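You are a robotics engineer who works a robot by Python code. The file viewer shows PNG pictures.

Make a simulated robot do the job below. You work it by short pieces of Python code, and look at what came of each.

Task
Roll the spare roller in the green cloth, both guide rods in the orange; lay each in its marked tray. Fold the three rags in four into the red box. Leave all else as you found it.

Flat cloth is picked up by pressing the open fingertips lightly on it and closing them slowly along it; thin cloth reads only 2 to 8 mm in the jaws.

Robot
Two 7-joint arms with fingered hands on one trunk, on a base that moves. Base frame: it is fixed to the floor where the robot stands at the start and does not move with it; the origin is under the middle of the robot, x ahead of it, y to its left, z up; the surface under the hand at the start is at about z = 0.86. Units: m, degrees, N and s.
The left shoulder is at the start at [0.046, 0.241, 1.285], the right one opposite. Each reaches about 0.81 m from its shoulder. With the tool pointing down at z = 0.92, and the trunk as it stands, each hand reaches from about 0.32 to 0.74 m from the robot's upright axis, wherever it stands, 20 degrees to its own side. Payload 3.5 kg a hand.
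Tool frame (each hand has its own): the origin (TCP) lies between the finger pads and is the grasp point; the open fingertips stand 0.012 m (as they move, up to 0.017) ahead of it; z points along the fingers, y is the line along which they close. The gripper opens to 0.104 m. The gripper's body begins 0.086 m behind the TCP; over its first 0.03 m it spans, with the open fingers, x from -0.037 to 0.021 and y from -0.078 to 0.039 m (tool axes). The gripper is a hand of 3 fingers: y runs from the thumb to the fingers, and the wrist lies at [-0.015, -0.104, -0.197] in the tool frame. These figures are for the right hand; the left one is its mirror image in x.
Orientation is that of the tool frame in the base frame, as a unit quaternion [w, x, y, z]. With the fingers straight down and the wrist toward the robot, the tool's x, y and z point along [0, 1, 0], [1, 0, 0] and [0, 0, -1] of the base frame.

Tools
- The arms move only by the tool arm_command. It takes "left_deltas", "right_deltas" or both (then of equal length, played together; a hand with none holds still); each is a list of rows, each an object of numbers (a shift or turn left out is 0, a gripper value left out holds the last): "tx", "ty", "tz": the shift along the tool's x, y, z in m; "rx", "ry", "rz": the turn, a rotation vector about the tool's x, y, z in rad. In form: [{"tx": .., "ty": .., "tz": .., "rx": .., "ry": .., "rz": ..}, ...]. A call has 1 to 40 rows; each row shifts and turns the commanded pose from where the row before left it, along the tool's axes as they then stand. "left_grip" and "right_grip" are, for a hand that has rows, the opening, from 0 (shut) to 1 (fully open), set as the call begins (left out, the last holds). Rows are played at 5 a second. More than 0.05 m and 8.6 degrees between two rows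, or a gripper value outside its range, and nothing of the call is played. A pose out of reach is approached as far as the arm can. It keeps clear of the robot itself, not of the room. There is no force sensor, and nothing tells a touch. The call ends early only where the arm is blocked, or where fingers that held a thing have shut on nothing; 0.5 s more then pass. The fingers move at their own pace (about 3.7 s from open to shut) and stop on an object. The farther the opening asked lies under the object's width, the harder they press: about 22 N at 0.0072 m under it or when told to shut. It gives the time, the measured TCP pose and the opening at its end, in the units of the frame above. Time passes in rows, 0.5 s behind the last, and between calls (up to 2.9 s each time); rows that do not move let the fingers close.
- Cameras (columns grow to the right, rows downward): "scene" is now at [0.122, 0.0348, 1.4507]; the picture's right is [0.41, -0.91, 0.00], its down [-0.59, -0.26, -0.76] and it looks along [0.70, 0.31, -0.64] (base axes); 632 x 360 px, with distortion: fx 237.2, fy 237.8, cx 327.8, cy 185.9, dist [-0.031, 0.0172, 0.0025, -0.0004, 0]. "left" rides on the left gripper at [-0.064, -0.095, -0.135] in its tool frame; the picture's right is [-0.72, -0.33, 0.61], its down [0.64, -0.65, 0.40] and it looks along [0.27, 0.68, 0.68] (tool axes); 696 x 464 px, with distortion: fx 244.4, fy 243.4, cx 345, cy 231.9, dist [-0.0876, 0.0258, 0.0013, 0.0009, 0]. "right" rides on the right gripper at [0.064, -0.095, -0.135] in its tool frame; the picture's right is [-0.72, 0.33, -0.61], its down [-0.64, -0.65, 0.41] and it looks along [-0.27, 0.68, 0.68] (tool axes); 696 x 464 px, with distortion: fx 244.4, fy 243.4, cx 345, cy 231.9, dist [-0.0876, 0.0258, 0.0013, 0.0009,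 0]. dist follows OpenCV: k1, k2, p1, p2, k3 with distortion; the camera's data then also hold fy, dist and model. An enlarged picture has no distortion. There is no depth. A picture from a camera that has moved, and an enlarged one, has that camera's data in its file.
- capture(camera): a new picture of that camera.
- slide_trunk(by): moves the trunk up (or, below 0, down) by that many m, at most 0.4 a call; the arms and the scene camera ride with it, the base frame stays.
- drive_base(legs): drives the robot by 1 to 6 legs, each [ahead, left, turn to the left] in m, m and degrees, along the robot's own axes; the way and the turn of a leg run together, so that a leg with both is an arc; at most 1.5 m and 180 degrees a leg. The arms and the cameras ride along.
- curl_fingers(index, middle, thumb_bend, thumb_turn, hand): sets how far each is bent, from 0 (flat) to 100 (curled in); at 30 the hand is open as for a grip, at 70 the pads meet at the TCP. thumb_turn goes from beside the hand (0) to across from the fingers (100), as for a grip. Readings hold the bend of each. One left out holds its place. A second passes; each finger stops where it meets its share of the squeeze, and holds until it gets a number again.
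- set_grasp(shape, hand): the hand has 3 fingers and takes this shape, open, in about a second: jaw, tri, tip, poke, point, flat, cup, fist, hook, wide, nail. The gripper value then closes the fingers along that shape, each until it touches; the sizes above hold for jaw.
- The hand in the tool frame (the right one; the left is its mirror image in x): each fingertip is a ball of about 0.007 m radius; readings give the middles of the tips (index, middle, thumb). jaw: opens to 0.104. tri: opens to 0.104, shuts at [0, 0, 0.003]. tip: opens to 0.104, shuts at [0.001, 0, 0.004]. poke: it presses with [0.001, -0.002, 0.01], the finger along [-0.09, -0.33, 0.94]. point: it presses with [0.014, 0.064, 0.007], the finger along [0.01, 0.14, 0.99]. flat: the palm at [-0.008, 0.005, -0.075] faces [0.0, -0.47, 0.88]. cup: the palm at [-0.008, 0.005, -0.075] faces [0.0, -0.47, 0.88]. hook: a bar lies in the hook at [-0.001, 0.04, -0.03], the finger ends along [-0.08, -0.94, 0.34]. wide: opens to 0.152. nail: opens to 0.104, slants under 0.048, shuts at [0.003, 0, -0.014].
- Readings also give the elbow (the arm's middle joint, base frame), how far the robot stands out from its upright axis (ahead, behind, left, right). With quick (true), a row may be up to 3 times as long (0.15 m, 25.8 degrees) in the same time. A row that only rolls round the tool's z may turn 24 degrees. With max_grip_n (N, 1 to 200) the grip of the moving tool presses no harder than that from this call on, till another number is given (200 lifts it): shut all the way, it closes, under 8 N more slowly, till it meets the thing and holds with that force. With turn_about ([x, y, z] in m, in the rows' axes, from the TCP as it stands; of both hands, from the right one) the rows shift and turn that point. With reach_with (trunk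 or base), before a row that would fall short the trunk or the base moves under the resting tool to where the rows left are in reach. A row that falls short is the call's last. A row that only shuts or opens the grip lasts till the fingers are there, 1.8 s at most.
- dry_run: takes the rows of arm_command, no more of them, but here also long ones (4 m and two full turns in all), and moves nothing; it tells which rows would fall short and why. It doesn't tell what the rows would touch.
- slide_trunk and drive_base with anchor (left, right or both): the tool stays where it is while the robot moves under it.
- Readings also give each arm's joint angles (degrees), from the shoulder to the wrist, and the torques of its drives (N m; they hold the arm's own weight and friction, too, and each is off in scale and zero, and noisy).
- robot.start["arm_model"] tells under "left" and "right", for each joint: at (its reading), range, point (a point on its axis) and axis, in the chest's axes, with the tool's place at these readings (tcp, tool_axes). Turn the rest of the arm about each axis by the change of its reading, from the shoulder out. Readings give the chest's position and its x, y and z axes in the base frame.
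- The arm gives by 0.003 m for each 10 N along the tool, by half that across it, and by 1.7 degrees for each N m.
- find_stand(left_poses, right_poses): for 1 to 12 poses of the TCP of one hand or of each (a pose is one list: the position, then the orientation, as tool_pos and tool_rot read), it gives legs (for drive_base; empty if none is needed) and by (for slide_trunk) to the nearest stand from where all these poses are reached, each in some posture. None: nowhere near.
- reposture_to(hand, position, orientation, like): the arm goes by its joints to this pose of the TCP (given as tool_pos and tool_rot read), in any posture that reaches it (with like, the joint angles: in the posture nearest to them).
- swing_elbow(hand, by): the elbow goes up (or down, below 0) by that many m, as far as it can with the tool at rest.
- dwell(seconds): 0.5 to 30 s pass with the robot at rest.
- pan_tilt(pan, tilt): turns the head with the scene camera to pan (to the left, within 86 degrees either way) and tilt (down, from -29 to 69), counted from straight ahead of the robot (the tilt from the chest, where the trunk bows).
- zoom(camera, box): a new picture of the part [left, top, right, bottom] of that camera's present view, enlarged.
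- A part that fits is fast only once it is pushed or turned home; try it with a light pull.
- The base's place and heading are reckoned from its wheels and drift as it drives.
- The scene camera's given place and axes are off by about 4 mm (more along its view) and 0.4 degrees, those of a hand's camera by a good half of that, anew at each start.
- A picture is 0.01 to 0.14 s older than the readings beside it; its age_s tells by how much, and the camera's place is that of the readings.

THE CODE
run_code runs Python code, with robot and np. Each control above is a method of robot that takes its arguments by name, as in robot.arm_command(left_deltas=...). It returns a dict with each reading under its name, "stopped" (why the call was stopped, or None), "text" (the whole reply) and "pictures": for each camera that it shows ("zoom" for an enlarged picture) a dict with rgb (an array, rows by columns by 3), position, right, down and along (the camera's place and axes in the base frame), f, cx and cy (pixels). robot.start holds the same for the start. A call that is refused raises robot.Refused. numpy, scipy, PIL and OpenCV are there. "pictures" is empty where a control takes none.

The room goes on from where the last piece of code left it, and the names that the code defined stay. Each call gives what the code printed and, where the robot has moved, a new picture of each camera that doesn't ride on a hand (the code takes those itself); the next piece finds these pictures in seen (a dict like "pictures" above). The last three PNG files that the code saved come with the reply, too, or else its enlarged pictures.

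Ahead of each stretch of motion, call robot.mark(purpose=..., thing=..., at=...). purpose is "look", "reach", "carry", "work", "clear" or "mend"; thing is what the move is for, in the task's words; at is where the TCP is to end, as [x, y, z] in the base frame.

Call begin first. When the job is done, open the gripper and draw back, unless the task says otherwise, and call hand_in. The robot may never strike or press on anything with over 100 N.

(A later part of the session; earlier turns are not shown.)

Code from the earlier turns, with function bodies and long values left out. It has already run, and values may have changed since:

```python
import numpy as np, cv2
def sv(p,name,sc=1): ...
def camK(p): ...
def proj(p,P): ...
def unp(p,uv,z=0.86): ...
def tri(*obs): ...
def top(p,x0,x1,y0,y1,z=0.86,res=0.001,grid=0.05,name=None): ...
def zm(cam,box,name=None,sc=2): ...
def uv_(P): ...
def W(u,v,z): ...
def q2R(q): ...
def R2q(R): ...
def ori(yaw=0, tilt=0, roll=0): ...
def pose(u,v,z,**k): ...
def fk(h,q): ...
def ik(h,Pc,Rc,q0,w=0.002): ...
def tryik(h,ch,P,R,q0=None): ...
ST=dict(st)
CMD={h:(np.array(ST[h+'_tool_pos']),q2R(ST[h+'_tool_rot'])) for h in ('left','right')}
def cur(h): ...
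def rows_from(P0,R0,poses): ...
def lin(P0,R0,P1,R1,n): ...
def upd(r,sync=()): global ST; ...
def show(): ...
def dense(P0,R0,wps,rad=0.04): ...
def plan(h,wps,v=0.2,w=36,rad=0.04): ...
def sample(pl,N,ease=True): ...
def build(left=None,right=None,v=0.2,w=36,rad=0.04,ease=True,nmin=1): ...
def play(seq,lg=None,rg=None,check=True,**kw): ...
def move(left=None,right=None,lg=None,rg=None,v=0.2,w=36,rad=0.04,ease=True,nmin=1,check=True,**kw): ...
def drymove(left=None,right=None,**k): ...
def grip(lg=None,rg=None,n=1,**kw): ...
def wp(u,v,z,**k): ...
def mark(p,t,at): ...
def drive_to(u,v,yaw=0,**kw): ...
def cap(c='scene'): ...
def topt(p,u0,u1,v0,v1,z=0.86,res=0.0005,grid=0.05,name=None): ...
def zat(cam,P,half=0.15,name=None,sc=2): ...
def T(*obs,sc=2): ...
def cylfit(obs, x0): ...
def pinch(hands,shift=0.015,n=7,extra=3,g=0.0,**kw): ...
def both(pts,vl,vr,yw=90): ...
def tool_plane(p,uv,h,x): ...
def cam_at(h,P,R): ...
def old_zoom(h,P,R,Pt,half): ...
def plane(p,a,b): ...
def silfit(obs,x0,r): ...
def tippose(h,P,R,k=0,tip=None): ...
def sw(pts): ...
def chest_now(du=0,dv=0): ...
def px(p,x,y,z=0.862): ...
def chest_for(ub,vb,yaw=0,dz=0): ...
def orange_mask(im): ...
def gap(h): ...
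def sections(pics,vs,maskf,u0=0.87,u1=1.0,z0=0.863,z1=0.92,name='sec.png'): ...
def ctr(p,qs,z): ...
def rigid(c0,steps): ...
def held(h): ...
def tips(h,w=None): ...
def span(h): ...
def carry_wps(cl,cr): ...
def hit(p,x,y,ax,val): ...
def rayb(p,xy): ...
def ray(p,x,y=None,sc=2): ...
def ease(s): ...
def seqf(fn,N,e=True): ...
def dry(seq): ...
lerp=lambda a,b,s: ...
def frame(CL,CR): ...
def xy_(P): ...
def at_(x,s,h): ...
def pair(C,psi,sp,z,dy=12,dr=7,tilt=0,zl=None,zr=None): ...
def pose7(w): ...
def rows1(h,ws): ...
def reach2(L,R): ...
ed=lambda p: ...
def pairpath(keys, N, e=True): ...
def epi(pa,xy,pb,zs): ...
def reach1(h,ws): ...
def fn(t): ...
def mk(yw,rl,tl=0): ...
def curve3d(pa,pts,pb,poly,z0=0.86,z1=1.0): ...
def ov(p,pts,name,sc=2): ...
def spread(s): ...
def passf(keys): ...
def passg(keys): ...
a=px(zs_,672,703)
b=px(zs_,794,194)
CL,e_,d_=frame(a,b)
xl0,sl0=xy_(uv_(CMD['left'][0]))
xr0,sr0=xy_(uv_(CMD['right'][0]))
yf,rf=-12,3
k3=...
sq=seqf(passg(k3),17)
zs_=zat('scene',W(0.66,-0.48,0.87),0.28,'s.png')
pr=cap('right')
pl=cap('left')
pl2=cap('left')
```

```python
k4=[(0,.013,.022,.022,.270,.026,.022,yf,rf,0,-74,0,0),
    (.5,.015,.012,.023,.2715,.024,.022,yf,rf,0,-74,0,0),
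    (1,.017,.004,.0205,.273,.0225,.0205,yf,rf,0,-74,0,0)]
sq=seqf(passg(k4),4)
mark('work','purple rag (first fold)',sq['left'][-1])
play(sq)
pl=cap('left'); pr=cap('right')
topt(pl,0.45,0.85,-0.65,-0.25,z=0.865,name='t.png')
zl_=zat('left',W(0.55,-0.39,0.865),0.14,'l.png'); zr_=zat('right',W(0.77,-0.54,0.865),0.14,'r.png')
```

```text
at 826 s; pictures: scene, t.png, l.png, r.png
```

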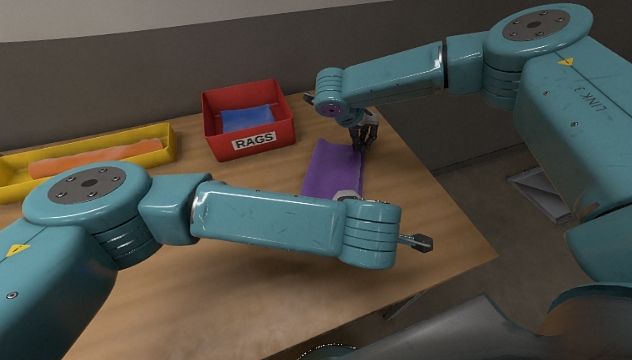

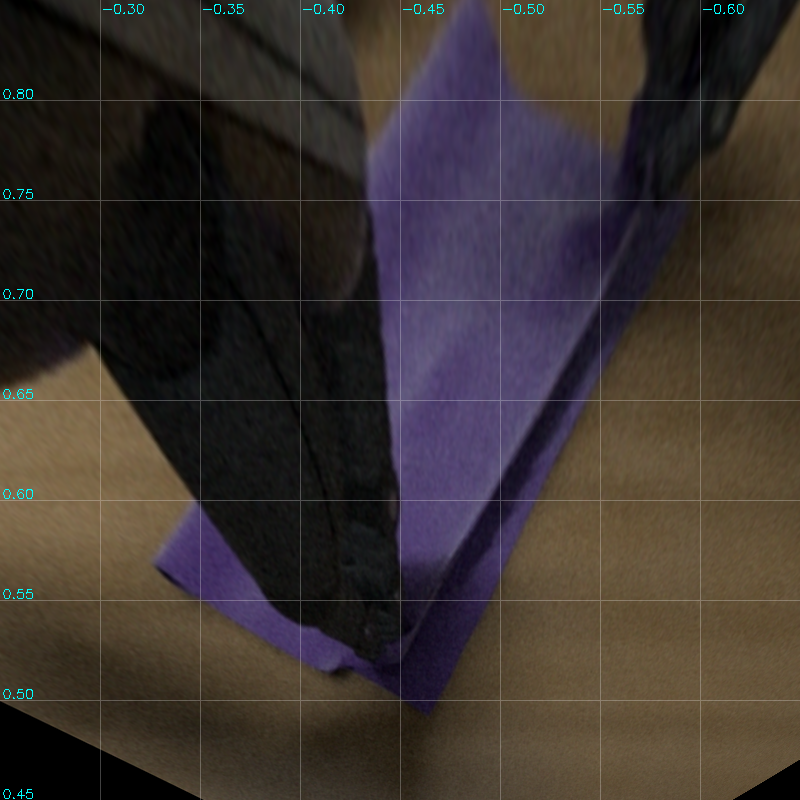

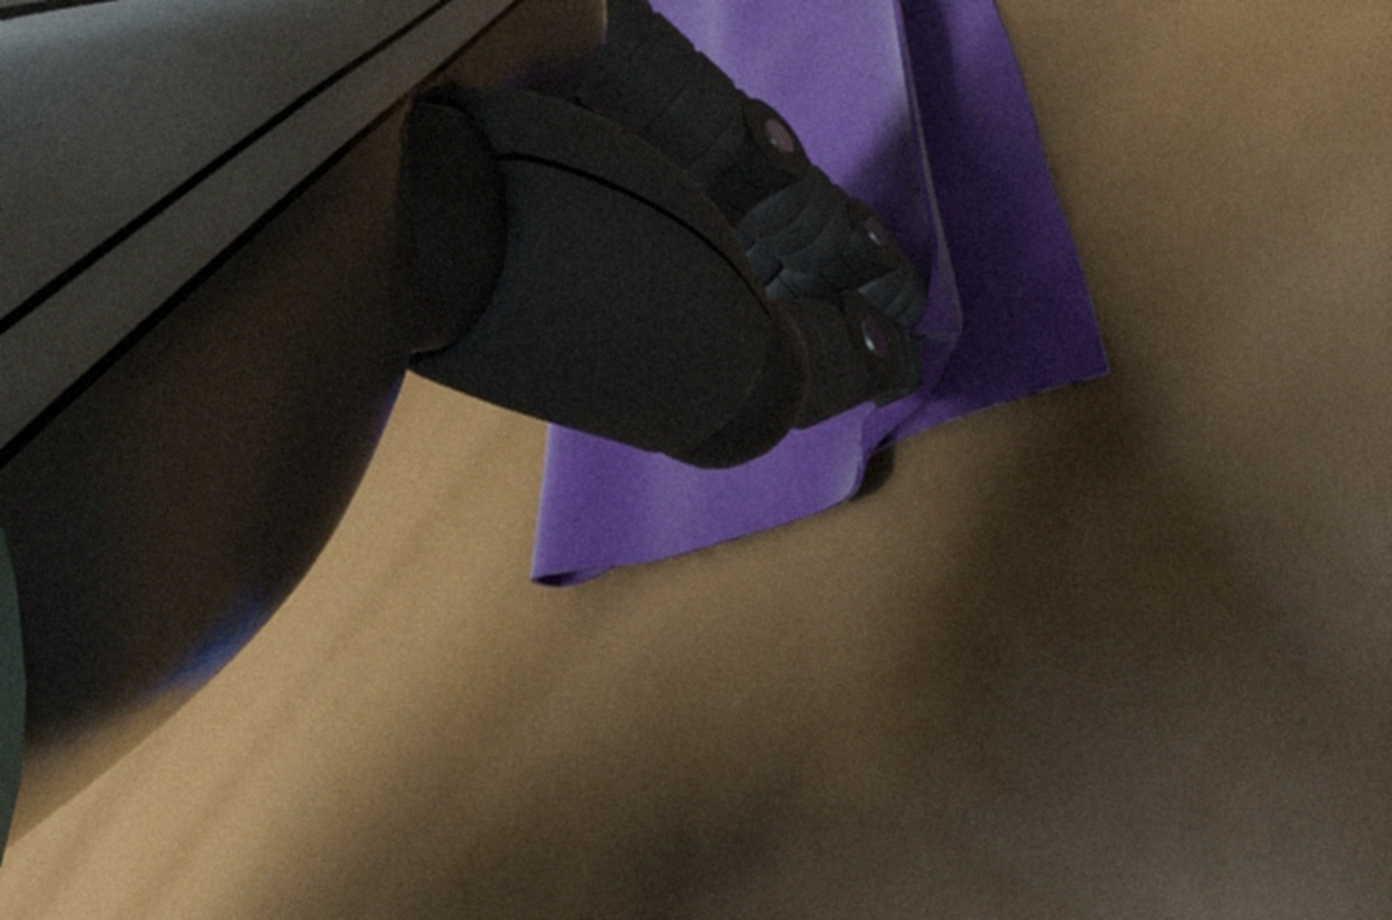

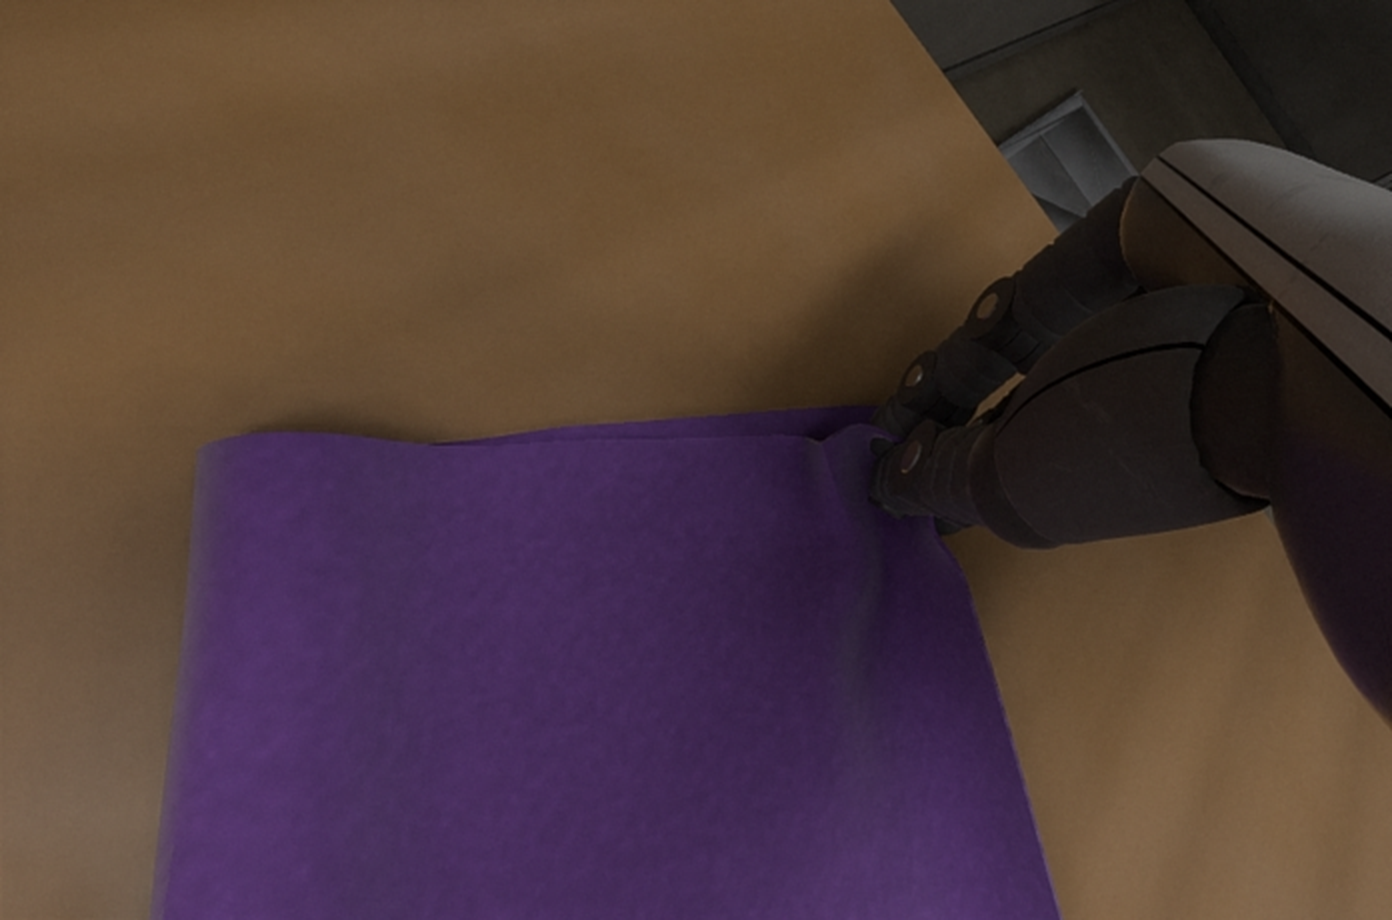

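```python
Lr=wp(*at_(.017,-.002,.06),yaw=yf,roll=rf); Rr=wp(*at_(.273,.018,.06),yaw=-74)
L2=wp(0.545,-0.40,1.0,yaw=-20,roll=-3); R2=wp(0.715,-0.56,1.0,yaw=-55,roll=4)
mark('clear','purple rag',L2)
grip(lg=0.33,rg=0.33,n=6)
move(left=[Lr,L2],right=[Rr,R2],lg=0.48,rg=0.48,v=0.12)
zs_=zat('scene',W(0.66,-0.48,0.87),0.28,'s.png')
pr=cap('right'); pl=cap('left'); sv(np.hstack([pl['rgb'],pr['rgb']]),'r.png',1)
topt(pl,0.45,0.90,-0.68,-0.25,z=0.865,name='t.png')
show()
```

```text
left uvz [ 0.5463 -0.3999  1.    ] cmd-meas [-0.0013 -0.0001  0.    ] dang 0.1 open 0.0485 jaw q [102, 3, -86, 118, 57, -92, 94] elb [ 0.55 -0.08  1.18]
right uvz [ 0.7147 -0.5592  1.0011] cmd-meas [ 0.0003 -0.0008 -0.0011] dang 0.2 open 0.0477 jaw q [120, 41, -111, 108, 69, -94, 121] elb [ 0.48 -0.72  1.24]
base [ 0.1687 -0.3048] -8.7 chest z 1.1694 t 830.5
at 830 s; pictures: scene, s.png, r.png, t.png
```

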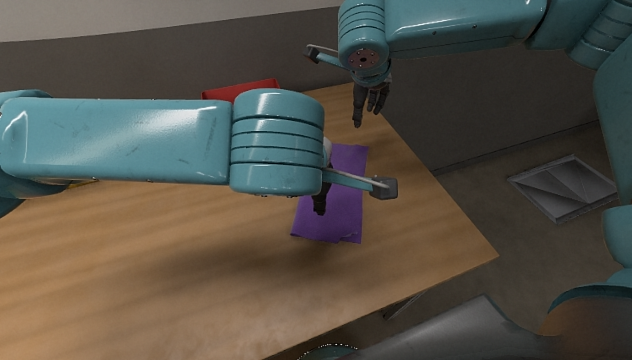

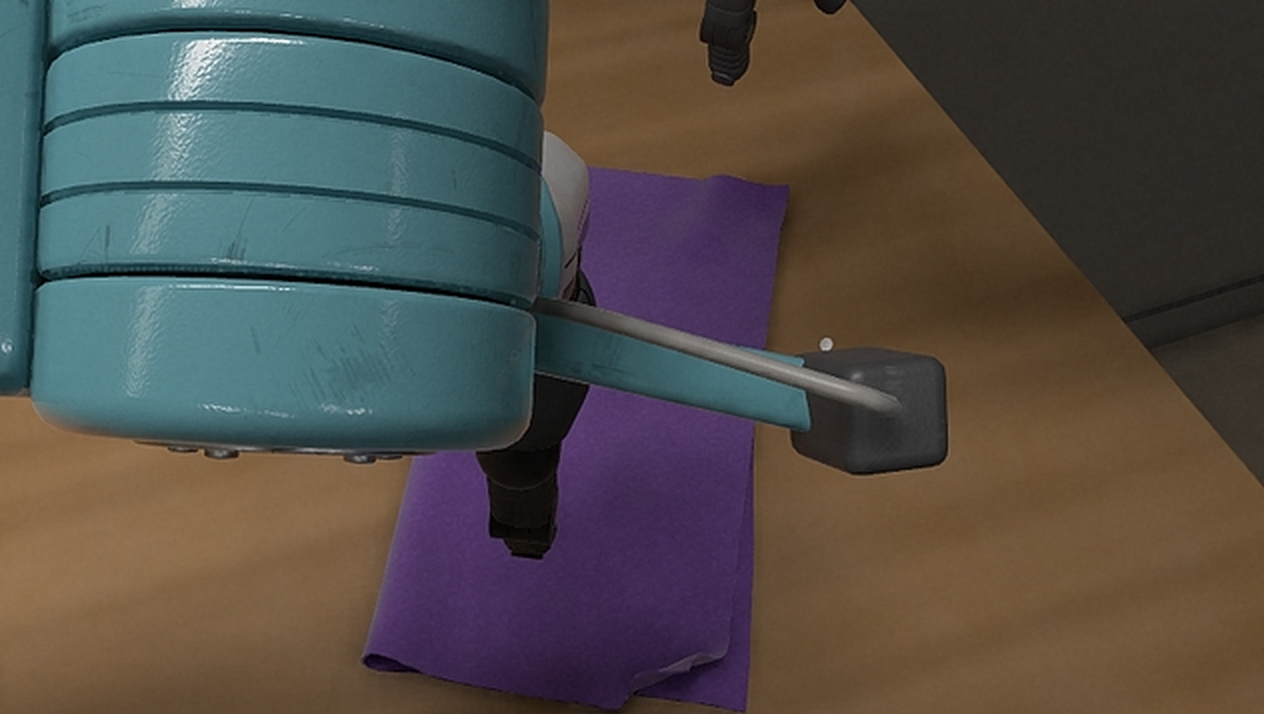

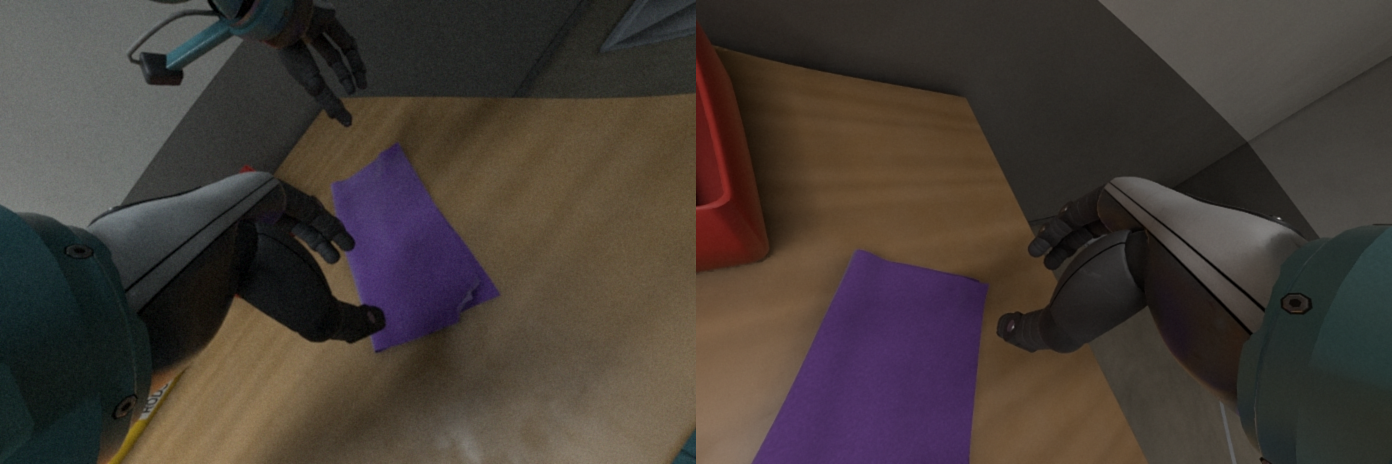

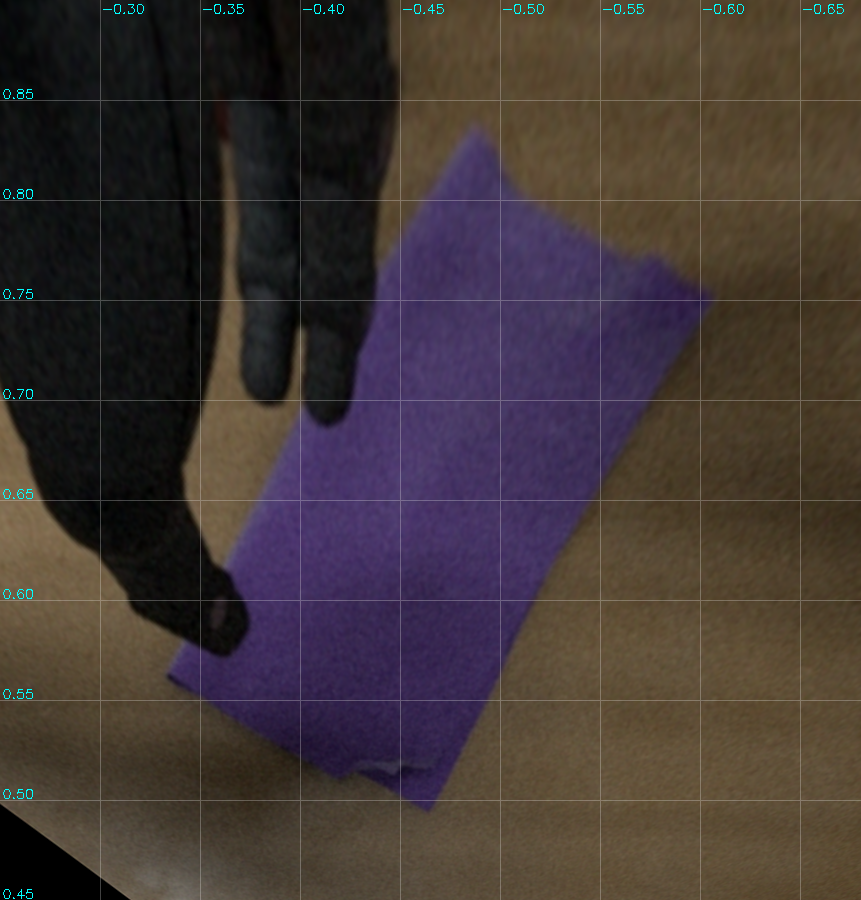

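```python
z1=zat('scene',W(0.515,-0.44,0.865),0.06,'s.png'); z2=zat('left',W(0.515,-0.44,0.865),0.07,'l.png'); z3=zat('right',W(0.77,-0.55,0.865),0.1,'r.png')
```

```text
at 830 s; pictures: s.png, l.png, r.png
```

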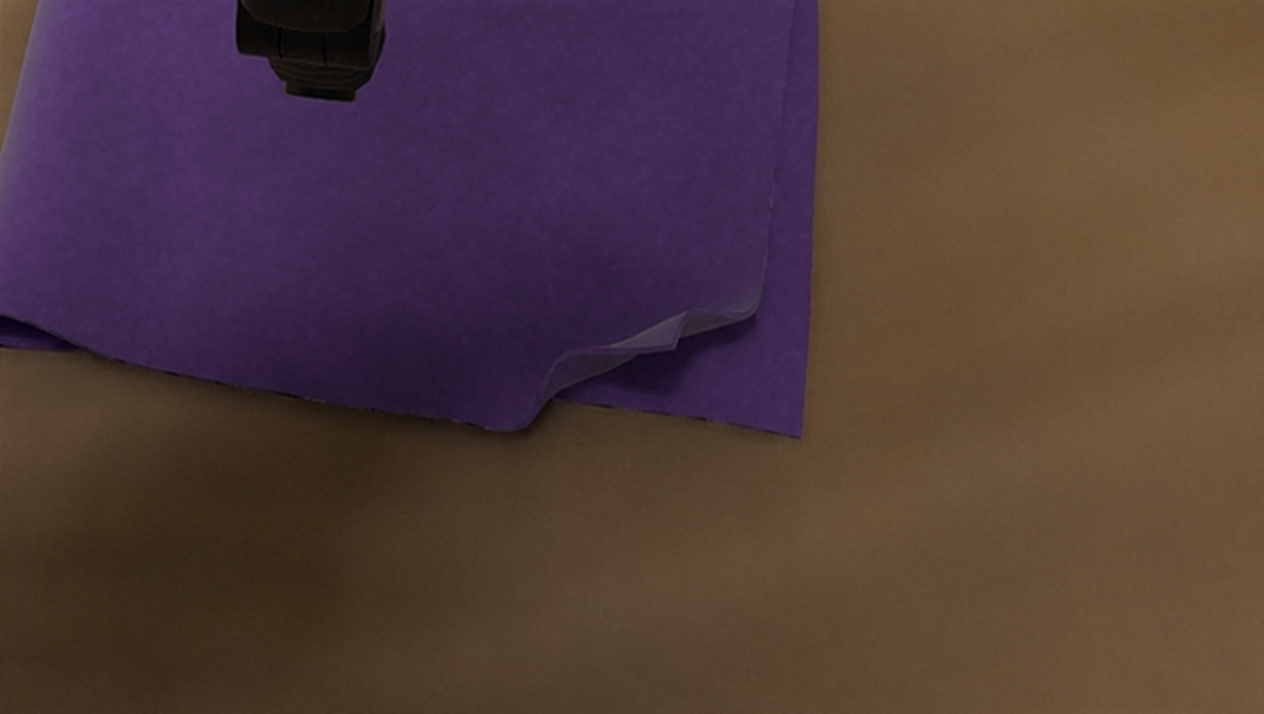

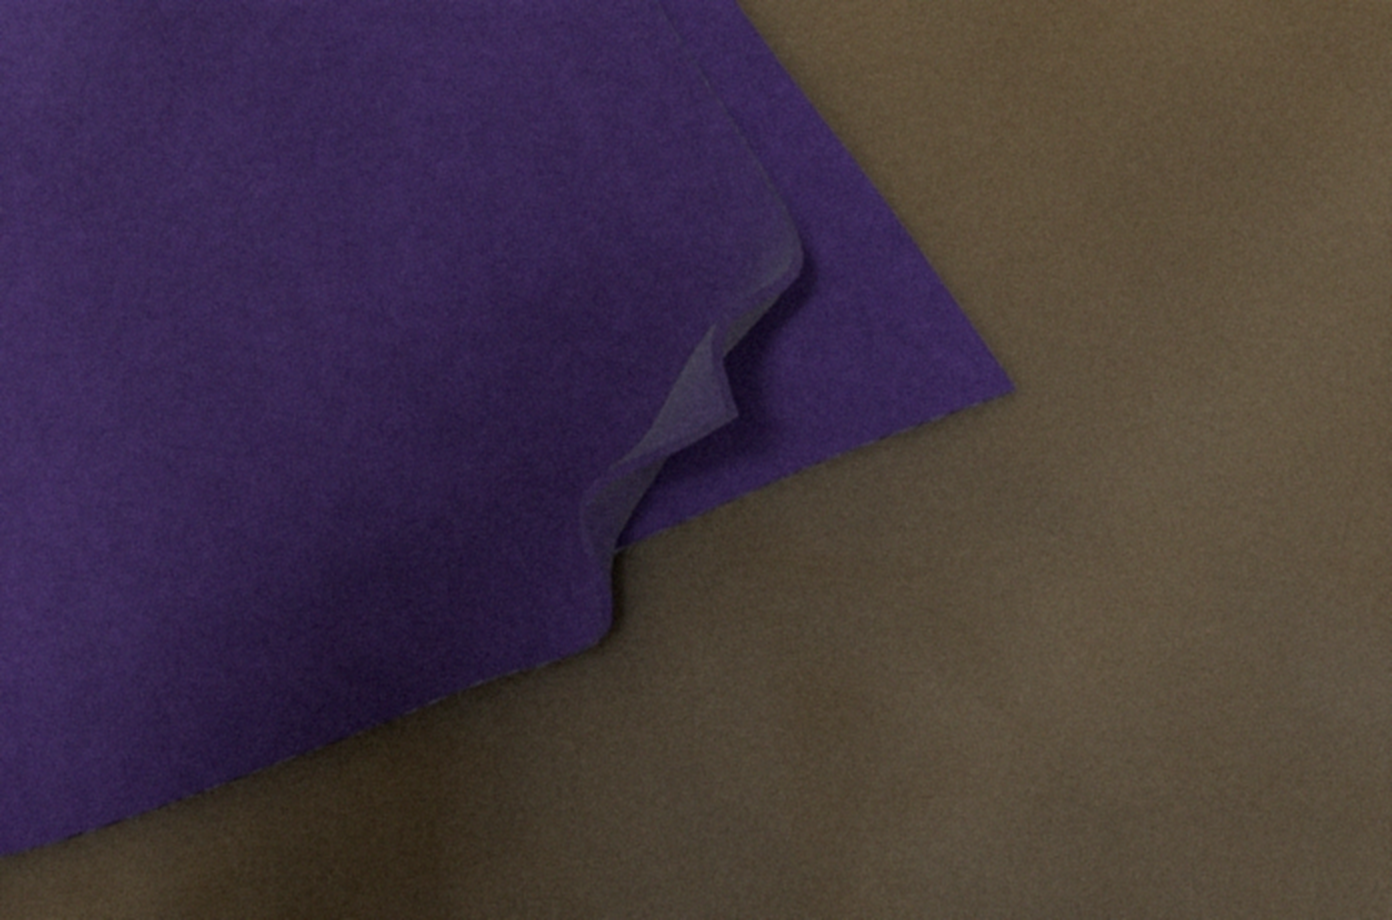

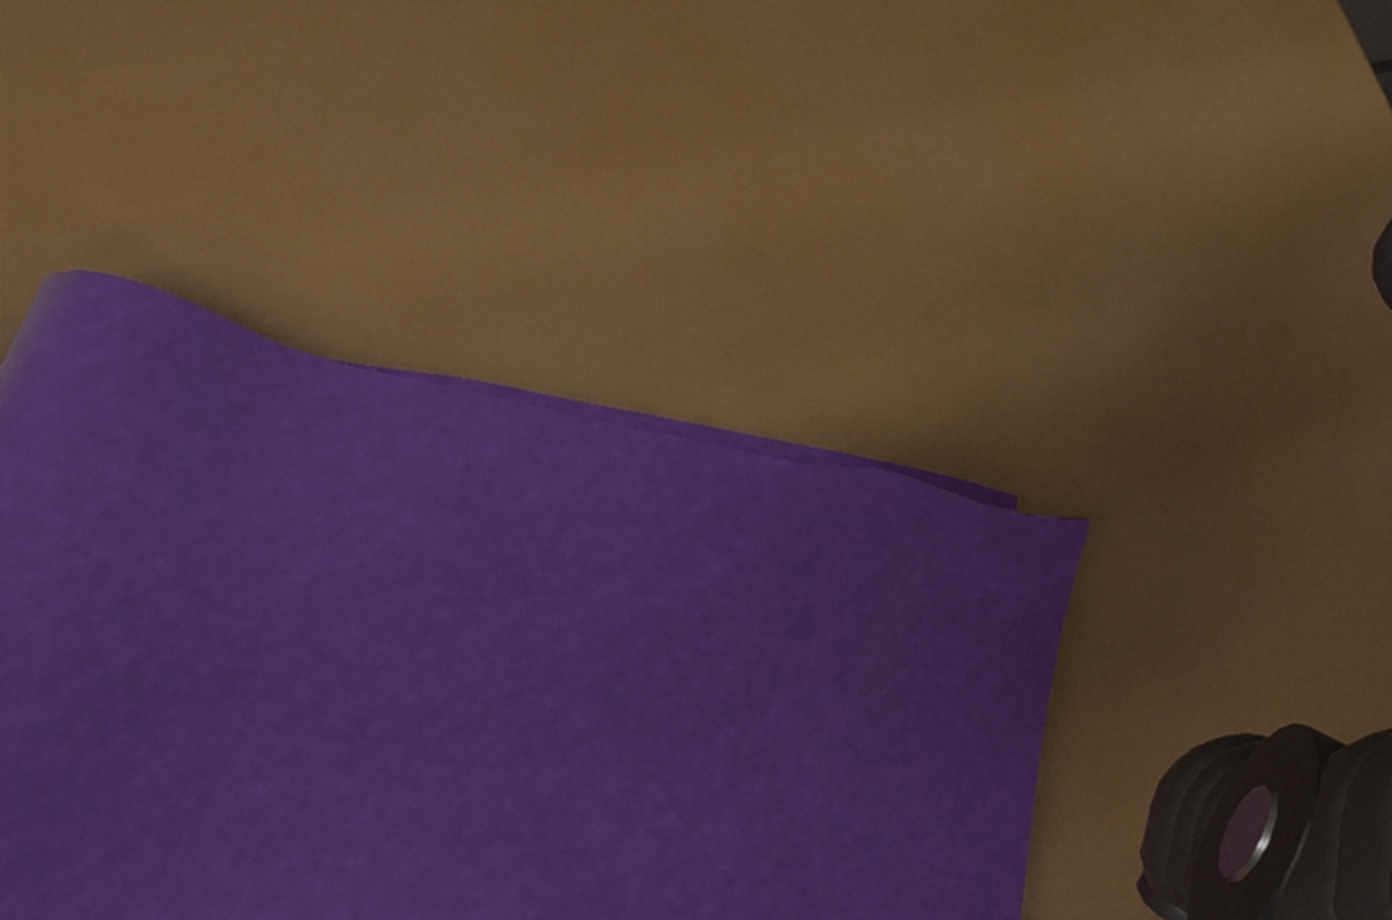

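```python
c1=px(z2,1015,388); c1s=px(z1,801,437); c2=px(zs_,363,660,0.866); c3=px(z3,40,285,0.868); c4=px(z3,1090,520); c4b=px(z3,1016,496); c1t=px(z2,600,640)
print(c1,c1s,c2,c3,c4,c4b,c1t)
nearm=(c1+c2)/2; farm=(c3+(c4+c4b)/2)/2
ax=(farm-nearm)[:2]; psi=np.degrees(np.arctan2(ax[1],ax[0])); C=((nearm+farm)/2)[:2]
print(C,psi,np.linalg.norm(ax),np.linalg.norm((c1-c2)[:2]),np.linalg.norm((c3-c4)[:2]))
p1=pair(C,psi,0.12,0.95,dy=16); p2=pair(C,psi,0.092,0.892); p3=pair(C,psi,0.092,0.8715)
print(drymove(left=[p1[0],p2[0],p3[0]],right=[p1[1],p2[1],p3[1]]))
```

```text
[ 0.494  -0.4648  0.862 ] [ 0.494  -0.4612  0.862 ] [ 0.5612 -0.3309  0.866 ] [ 0.8173 -0.4753  0.868 ] [ 0.7398 -0.603   0.862 ] [ 0.7482 -0.5921  0.862 ] [ 0.5111 -0.4185  0.862 ]
[ 0.654125  -0.4671375] -28.70595254340109 0.2885088094408904 0.14981672136313753 0.14937717362435265
every row is in reach
left fingertips at the last pose, as now bent (base frame): [[0.618, -0.556, 0.869], [0.631, -0.545, 0.866], [0.58, -0.503, 0.869]]
right fingertips at the last pose, as now bent (base frame): [[0.576, -0.607, 0.869], [0.569, -0.622, 0.867], [0.516, -0.585, 0.87]]
at 830 s; pictures: scene
```

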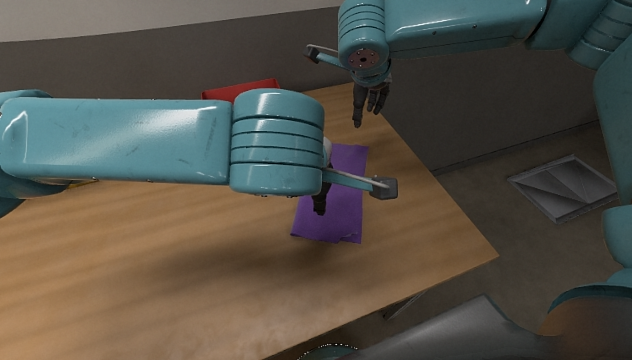

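```python
Lm=wp(0.625,-0.385,0.985,yaw=-32,roll=-6); Rm=wp(0.655,-0.555,0.985,yaw=-30,roll=7)
print(drymove(left=[Lm,p1[0],p2[0]],right=[Rm,p1[1],p2[1]]))
mark('reach','purple rag (middle, second fold)',p3[0])
move(left=[Lm,p1[0],p2[0]],right=[Rm,p1[1],p2[1]],v=0.14)
move(left=[p3[0]],right=[p3[1]],v=0.04,nmin=4)
print(gap('left'),gap('right')); show()
pr=cap('right'); pl=cap('left'); sv(np.hstack([pl['rgb'],pr['rgb']]),'r.png',1)
zs_=zat('scene',W(*C,0.87),0.2,'s.png')
```

```text
every row is in reach
left fingertips at the last pose, as now bent (base frame): [[0.618, -0.556, 0.889], [0.63, -0.545, 0.887], [0.58, -0.503, 0.889]]
right fingertips at the last pose, as now bent (base frame): [[0.576, -0.607, 0.89], [0.569, -0.622, 0.888], [0.516, -0.585, 0.89]]
-0.0017999999999999128 -0.0023999999999999577
left uvz [ 0.6772 -0.427   0.8733] cmd-meas [-0.001   0.0002 -0.0018] dang 0.4 open 0.0486 jaw q [86, 5, -92, 83, 56, -53, 47] elb [ 0.54 -0.06  1.1 ]
right uvz [ 0.6316 -0.5071  0.8739] cmd-meas [ 0.0004 -0.0004 -0.0024] dang 0.5 open 0.0482 jaw q [106, 51, -120, 131, 36, -73, 114] elb [ 0.46 -0.76  1.18]
base [ 0.1687 -0.3048] -8.7 chest z 1.1701 t 834.2
at 834 s; pictures: scene, r.png, s.png
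```

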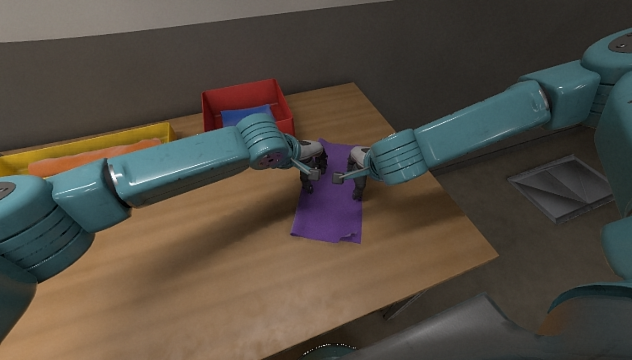

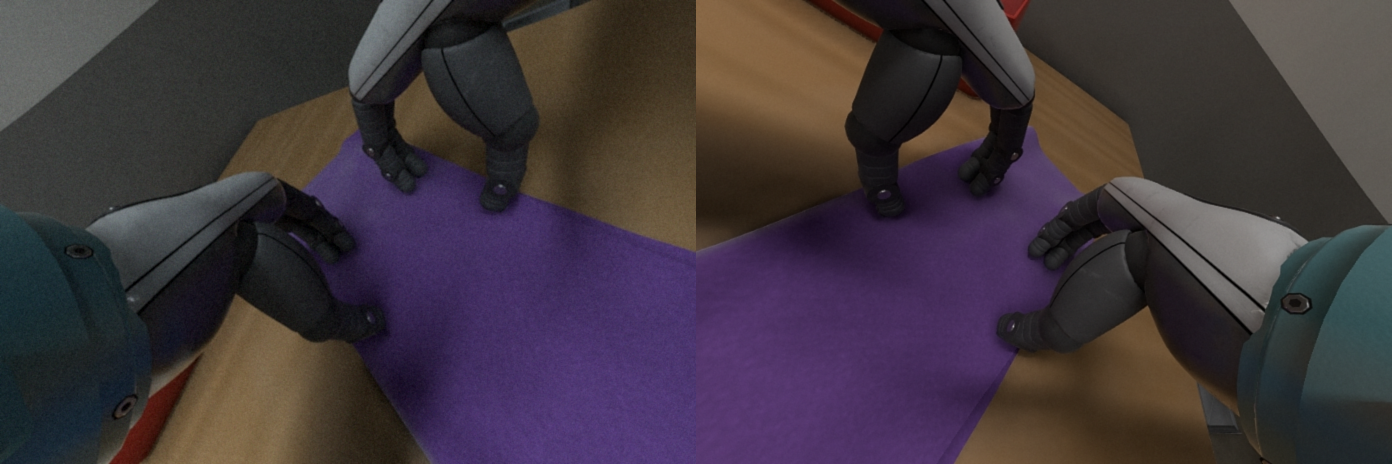

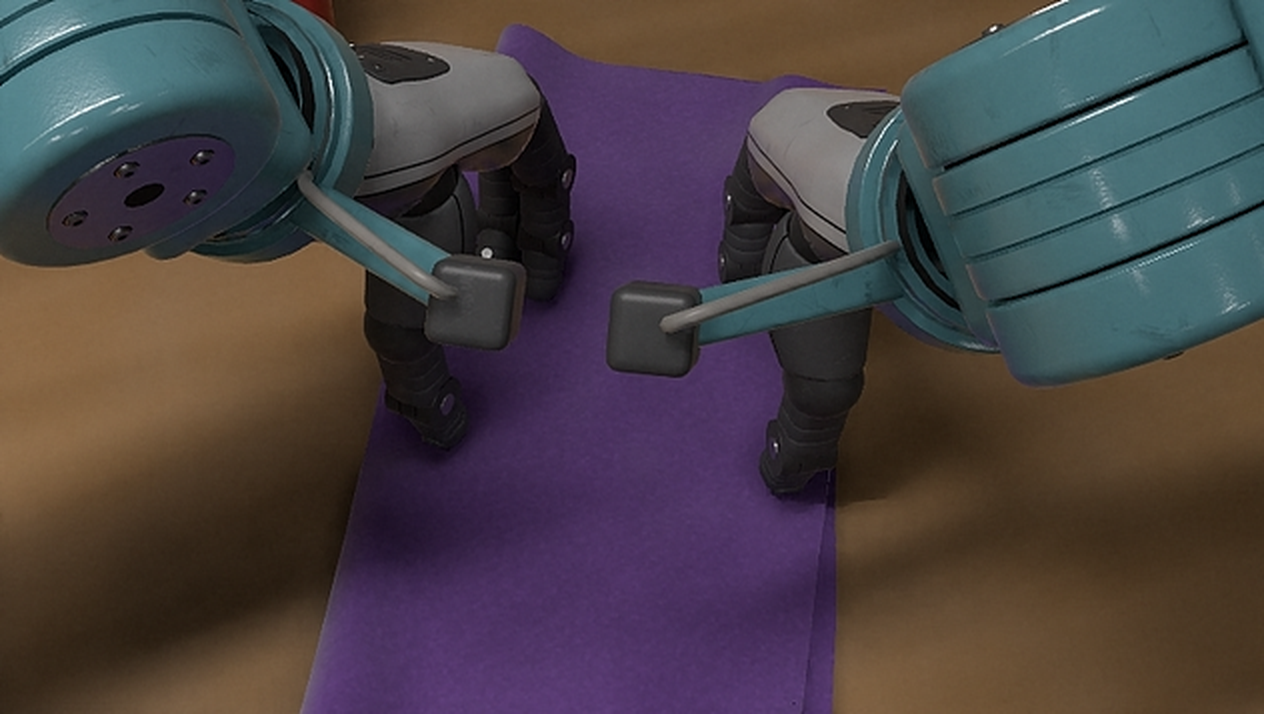

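```python
mark('work','purple rag (second fold)',p3[0])
pinch(['left','right'],0.0,n=8,extra=3)
print(ST['left_opening'],ST['right_opening'],gap('left'),gap('right'))
p4=pair(C,psi,0.092,0.935)
mark('work','purple rag (second fold)',p4[0])
move(left=[p4[0]],right=[p4[1]],v=0.07)
print(ST['left_opening'],ST['right_opening'])
pr=cap('right'); pl=cap('left'); sv(np.hstack([pl['rgb'],pr['rgb']]),'r.png',1)
zs_=zat('scene',W(*C,0.89),0.2,'s.png')
```

```text
0.0 0.0 -0.0030999999999999917 -0.0035999999999999366
0.0 0.0
at 841 s; pictures: scene, r.png, s.png
```

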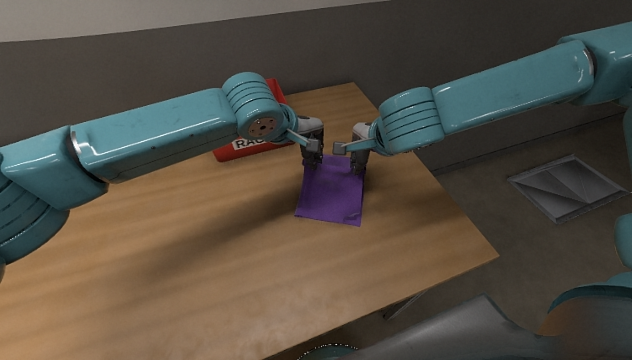

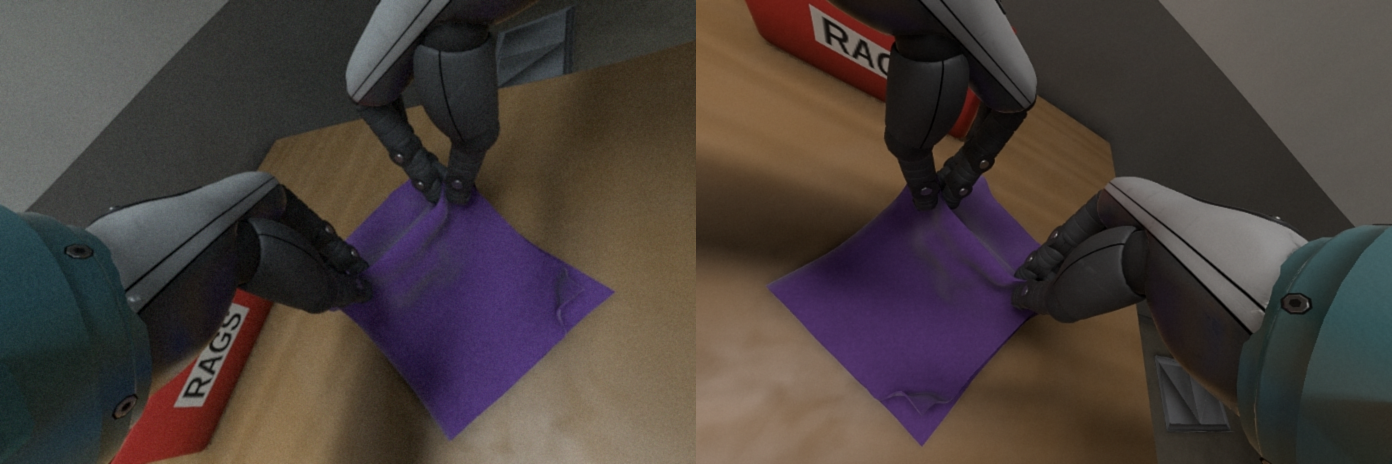

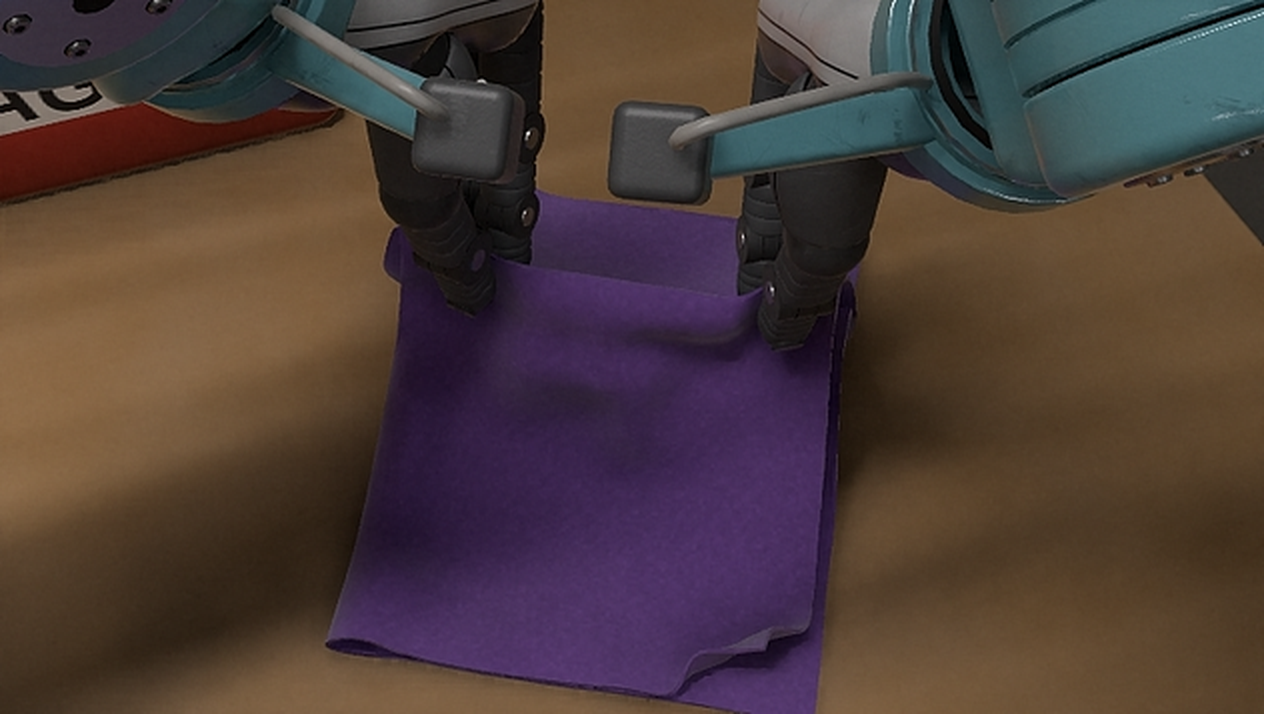

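```python
z1=zat('scene',W(0.615,-0.52,0.91),0.07,'s.png'); z2=zat('right',W(0.6,-0.5,0.89),0.09,'r.png'); z3=zat('left',W(0.63,-0.51,0.91),0.09,'l.png')
print(held('left'),held('right'))
```

```text
(0.0169, 0.0148, 0.0158) (0.0146, 0.0133, 0.0141)
at 841 s; pictures: s.png, r.png, l.png
```

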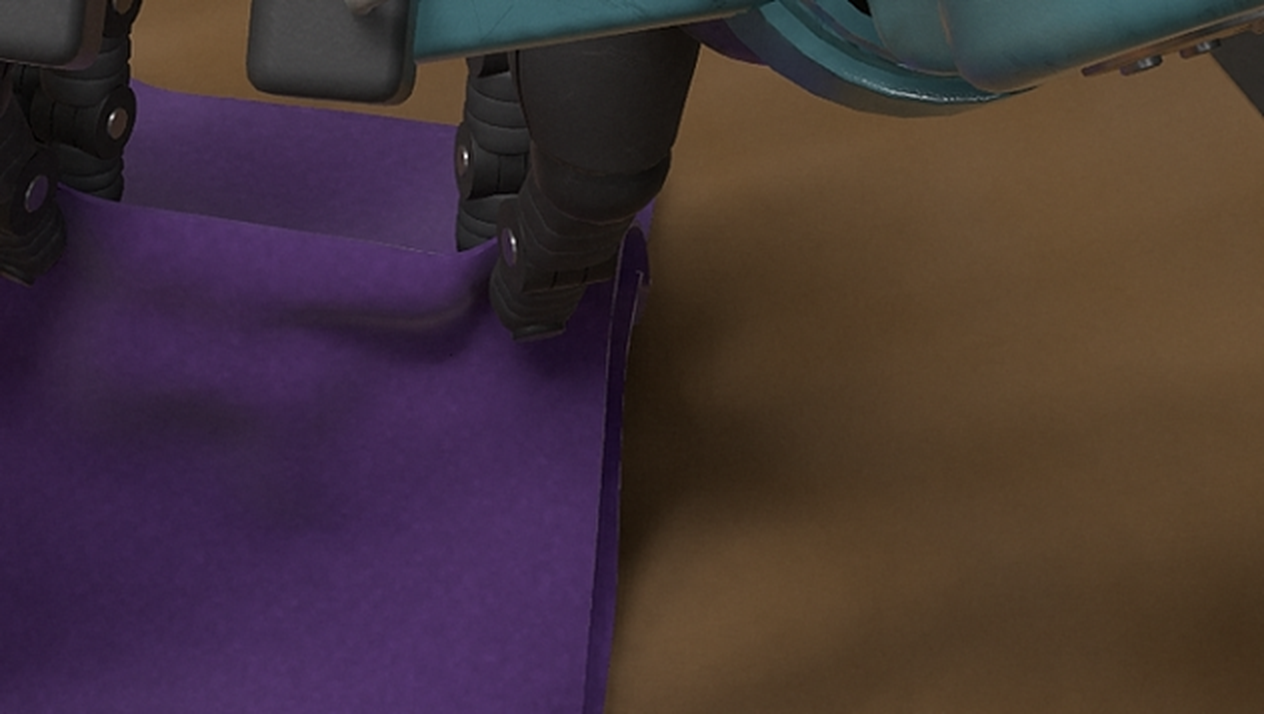

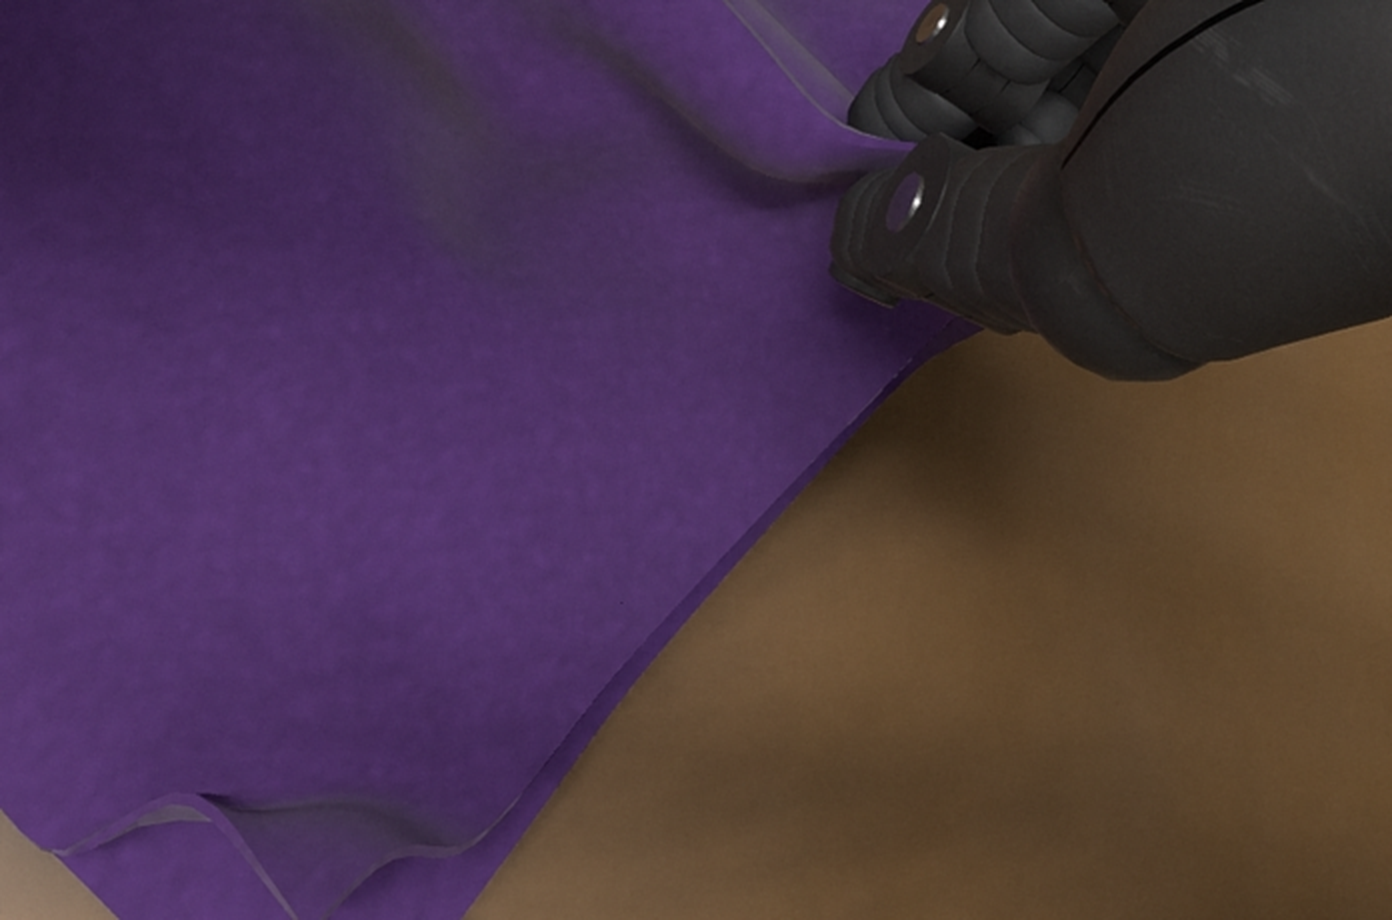

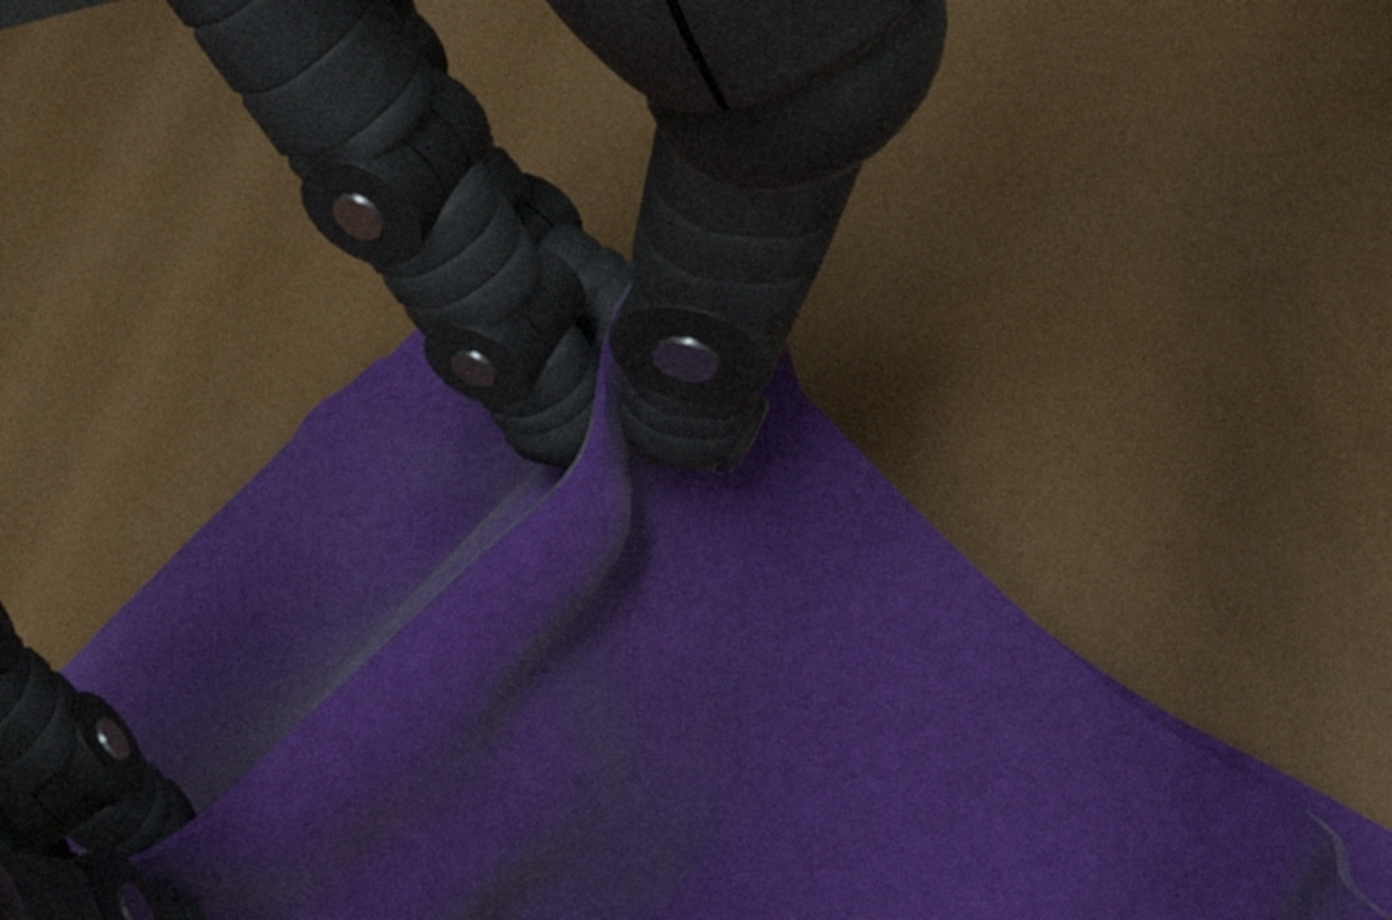

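```python
keys=[(0,C[0],C[1],0.935,psi,0.092,0),(.33,C[0],C[1],1.015,psi,0.092,2),(.58,C[0]+0.018,C[1]+0.04,1.07,psi*0.72,0.093,7),(1,0.75,-0.305,1.09,0,0.093,15)]
sq=pairpath(keys,20); print(dry(sq).split('\n')[0])
mark('carry','purple rag',sq['left'][-1])
play(sq)
pr=cap('right'); pl=cap('left'); sv(np.hstack([pl['rgb'],pr['rgb']]),'r.png',1)
zs_=zat('scene',W(0.78,-0.305,1.0),0.2,'s.png')
z2=zat('left',W(0.75,-0.305,1.02),0.14,'l.png')
show()
```

```text
every row is in reach
left uvz [ 0.7503 -0.2591  1.0902] cmd-meas [-0.0003  0.0006 -0.0002] dang 0.4 open 0.0 jaw q [104, 31, -80, 106, 53, -71, 69] elb [0.52 0.07 1.19]
right uvz [ 0.7495 -0.3498  1.091 ] cmd-meas [ 0.0005 -0.0017 -0.001 ] dang 0.2 open 0.0 jaw q [122, 31, -102, 107, 60, -59, 79] elb [ 0.5  -0.68  1.27]
base [ 0.1687 -0.3048] -8.7 chest z 1.1698 t 845.6
at 847 s; pictures: scene, r.png, s.png, l.png
```

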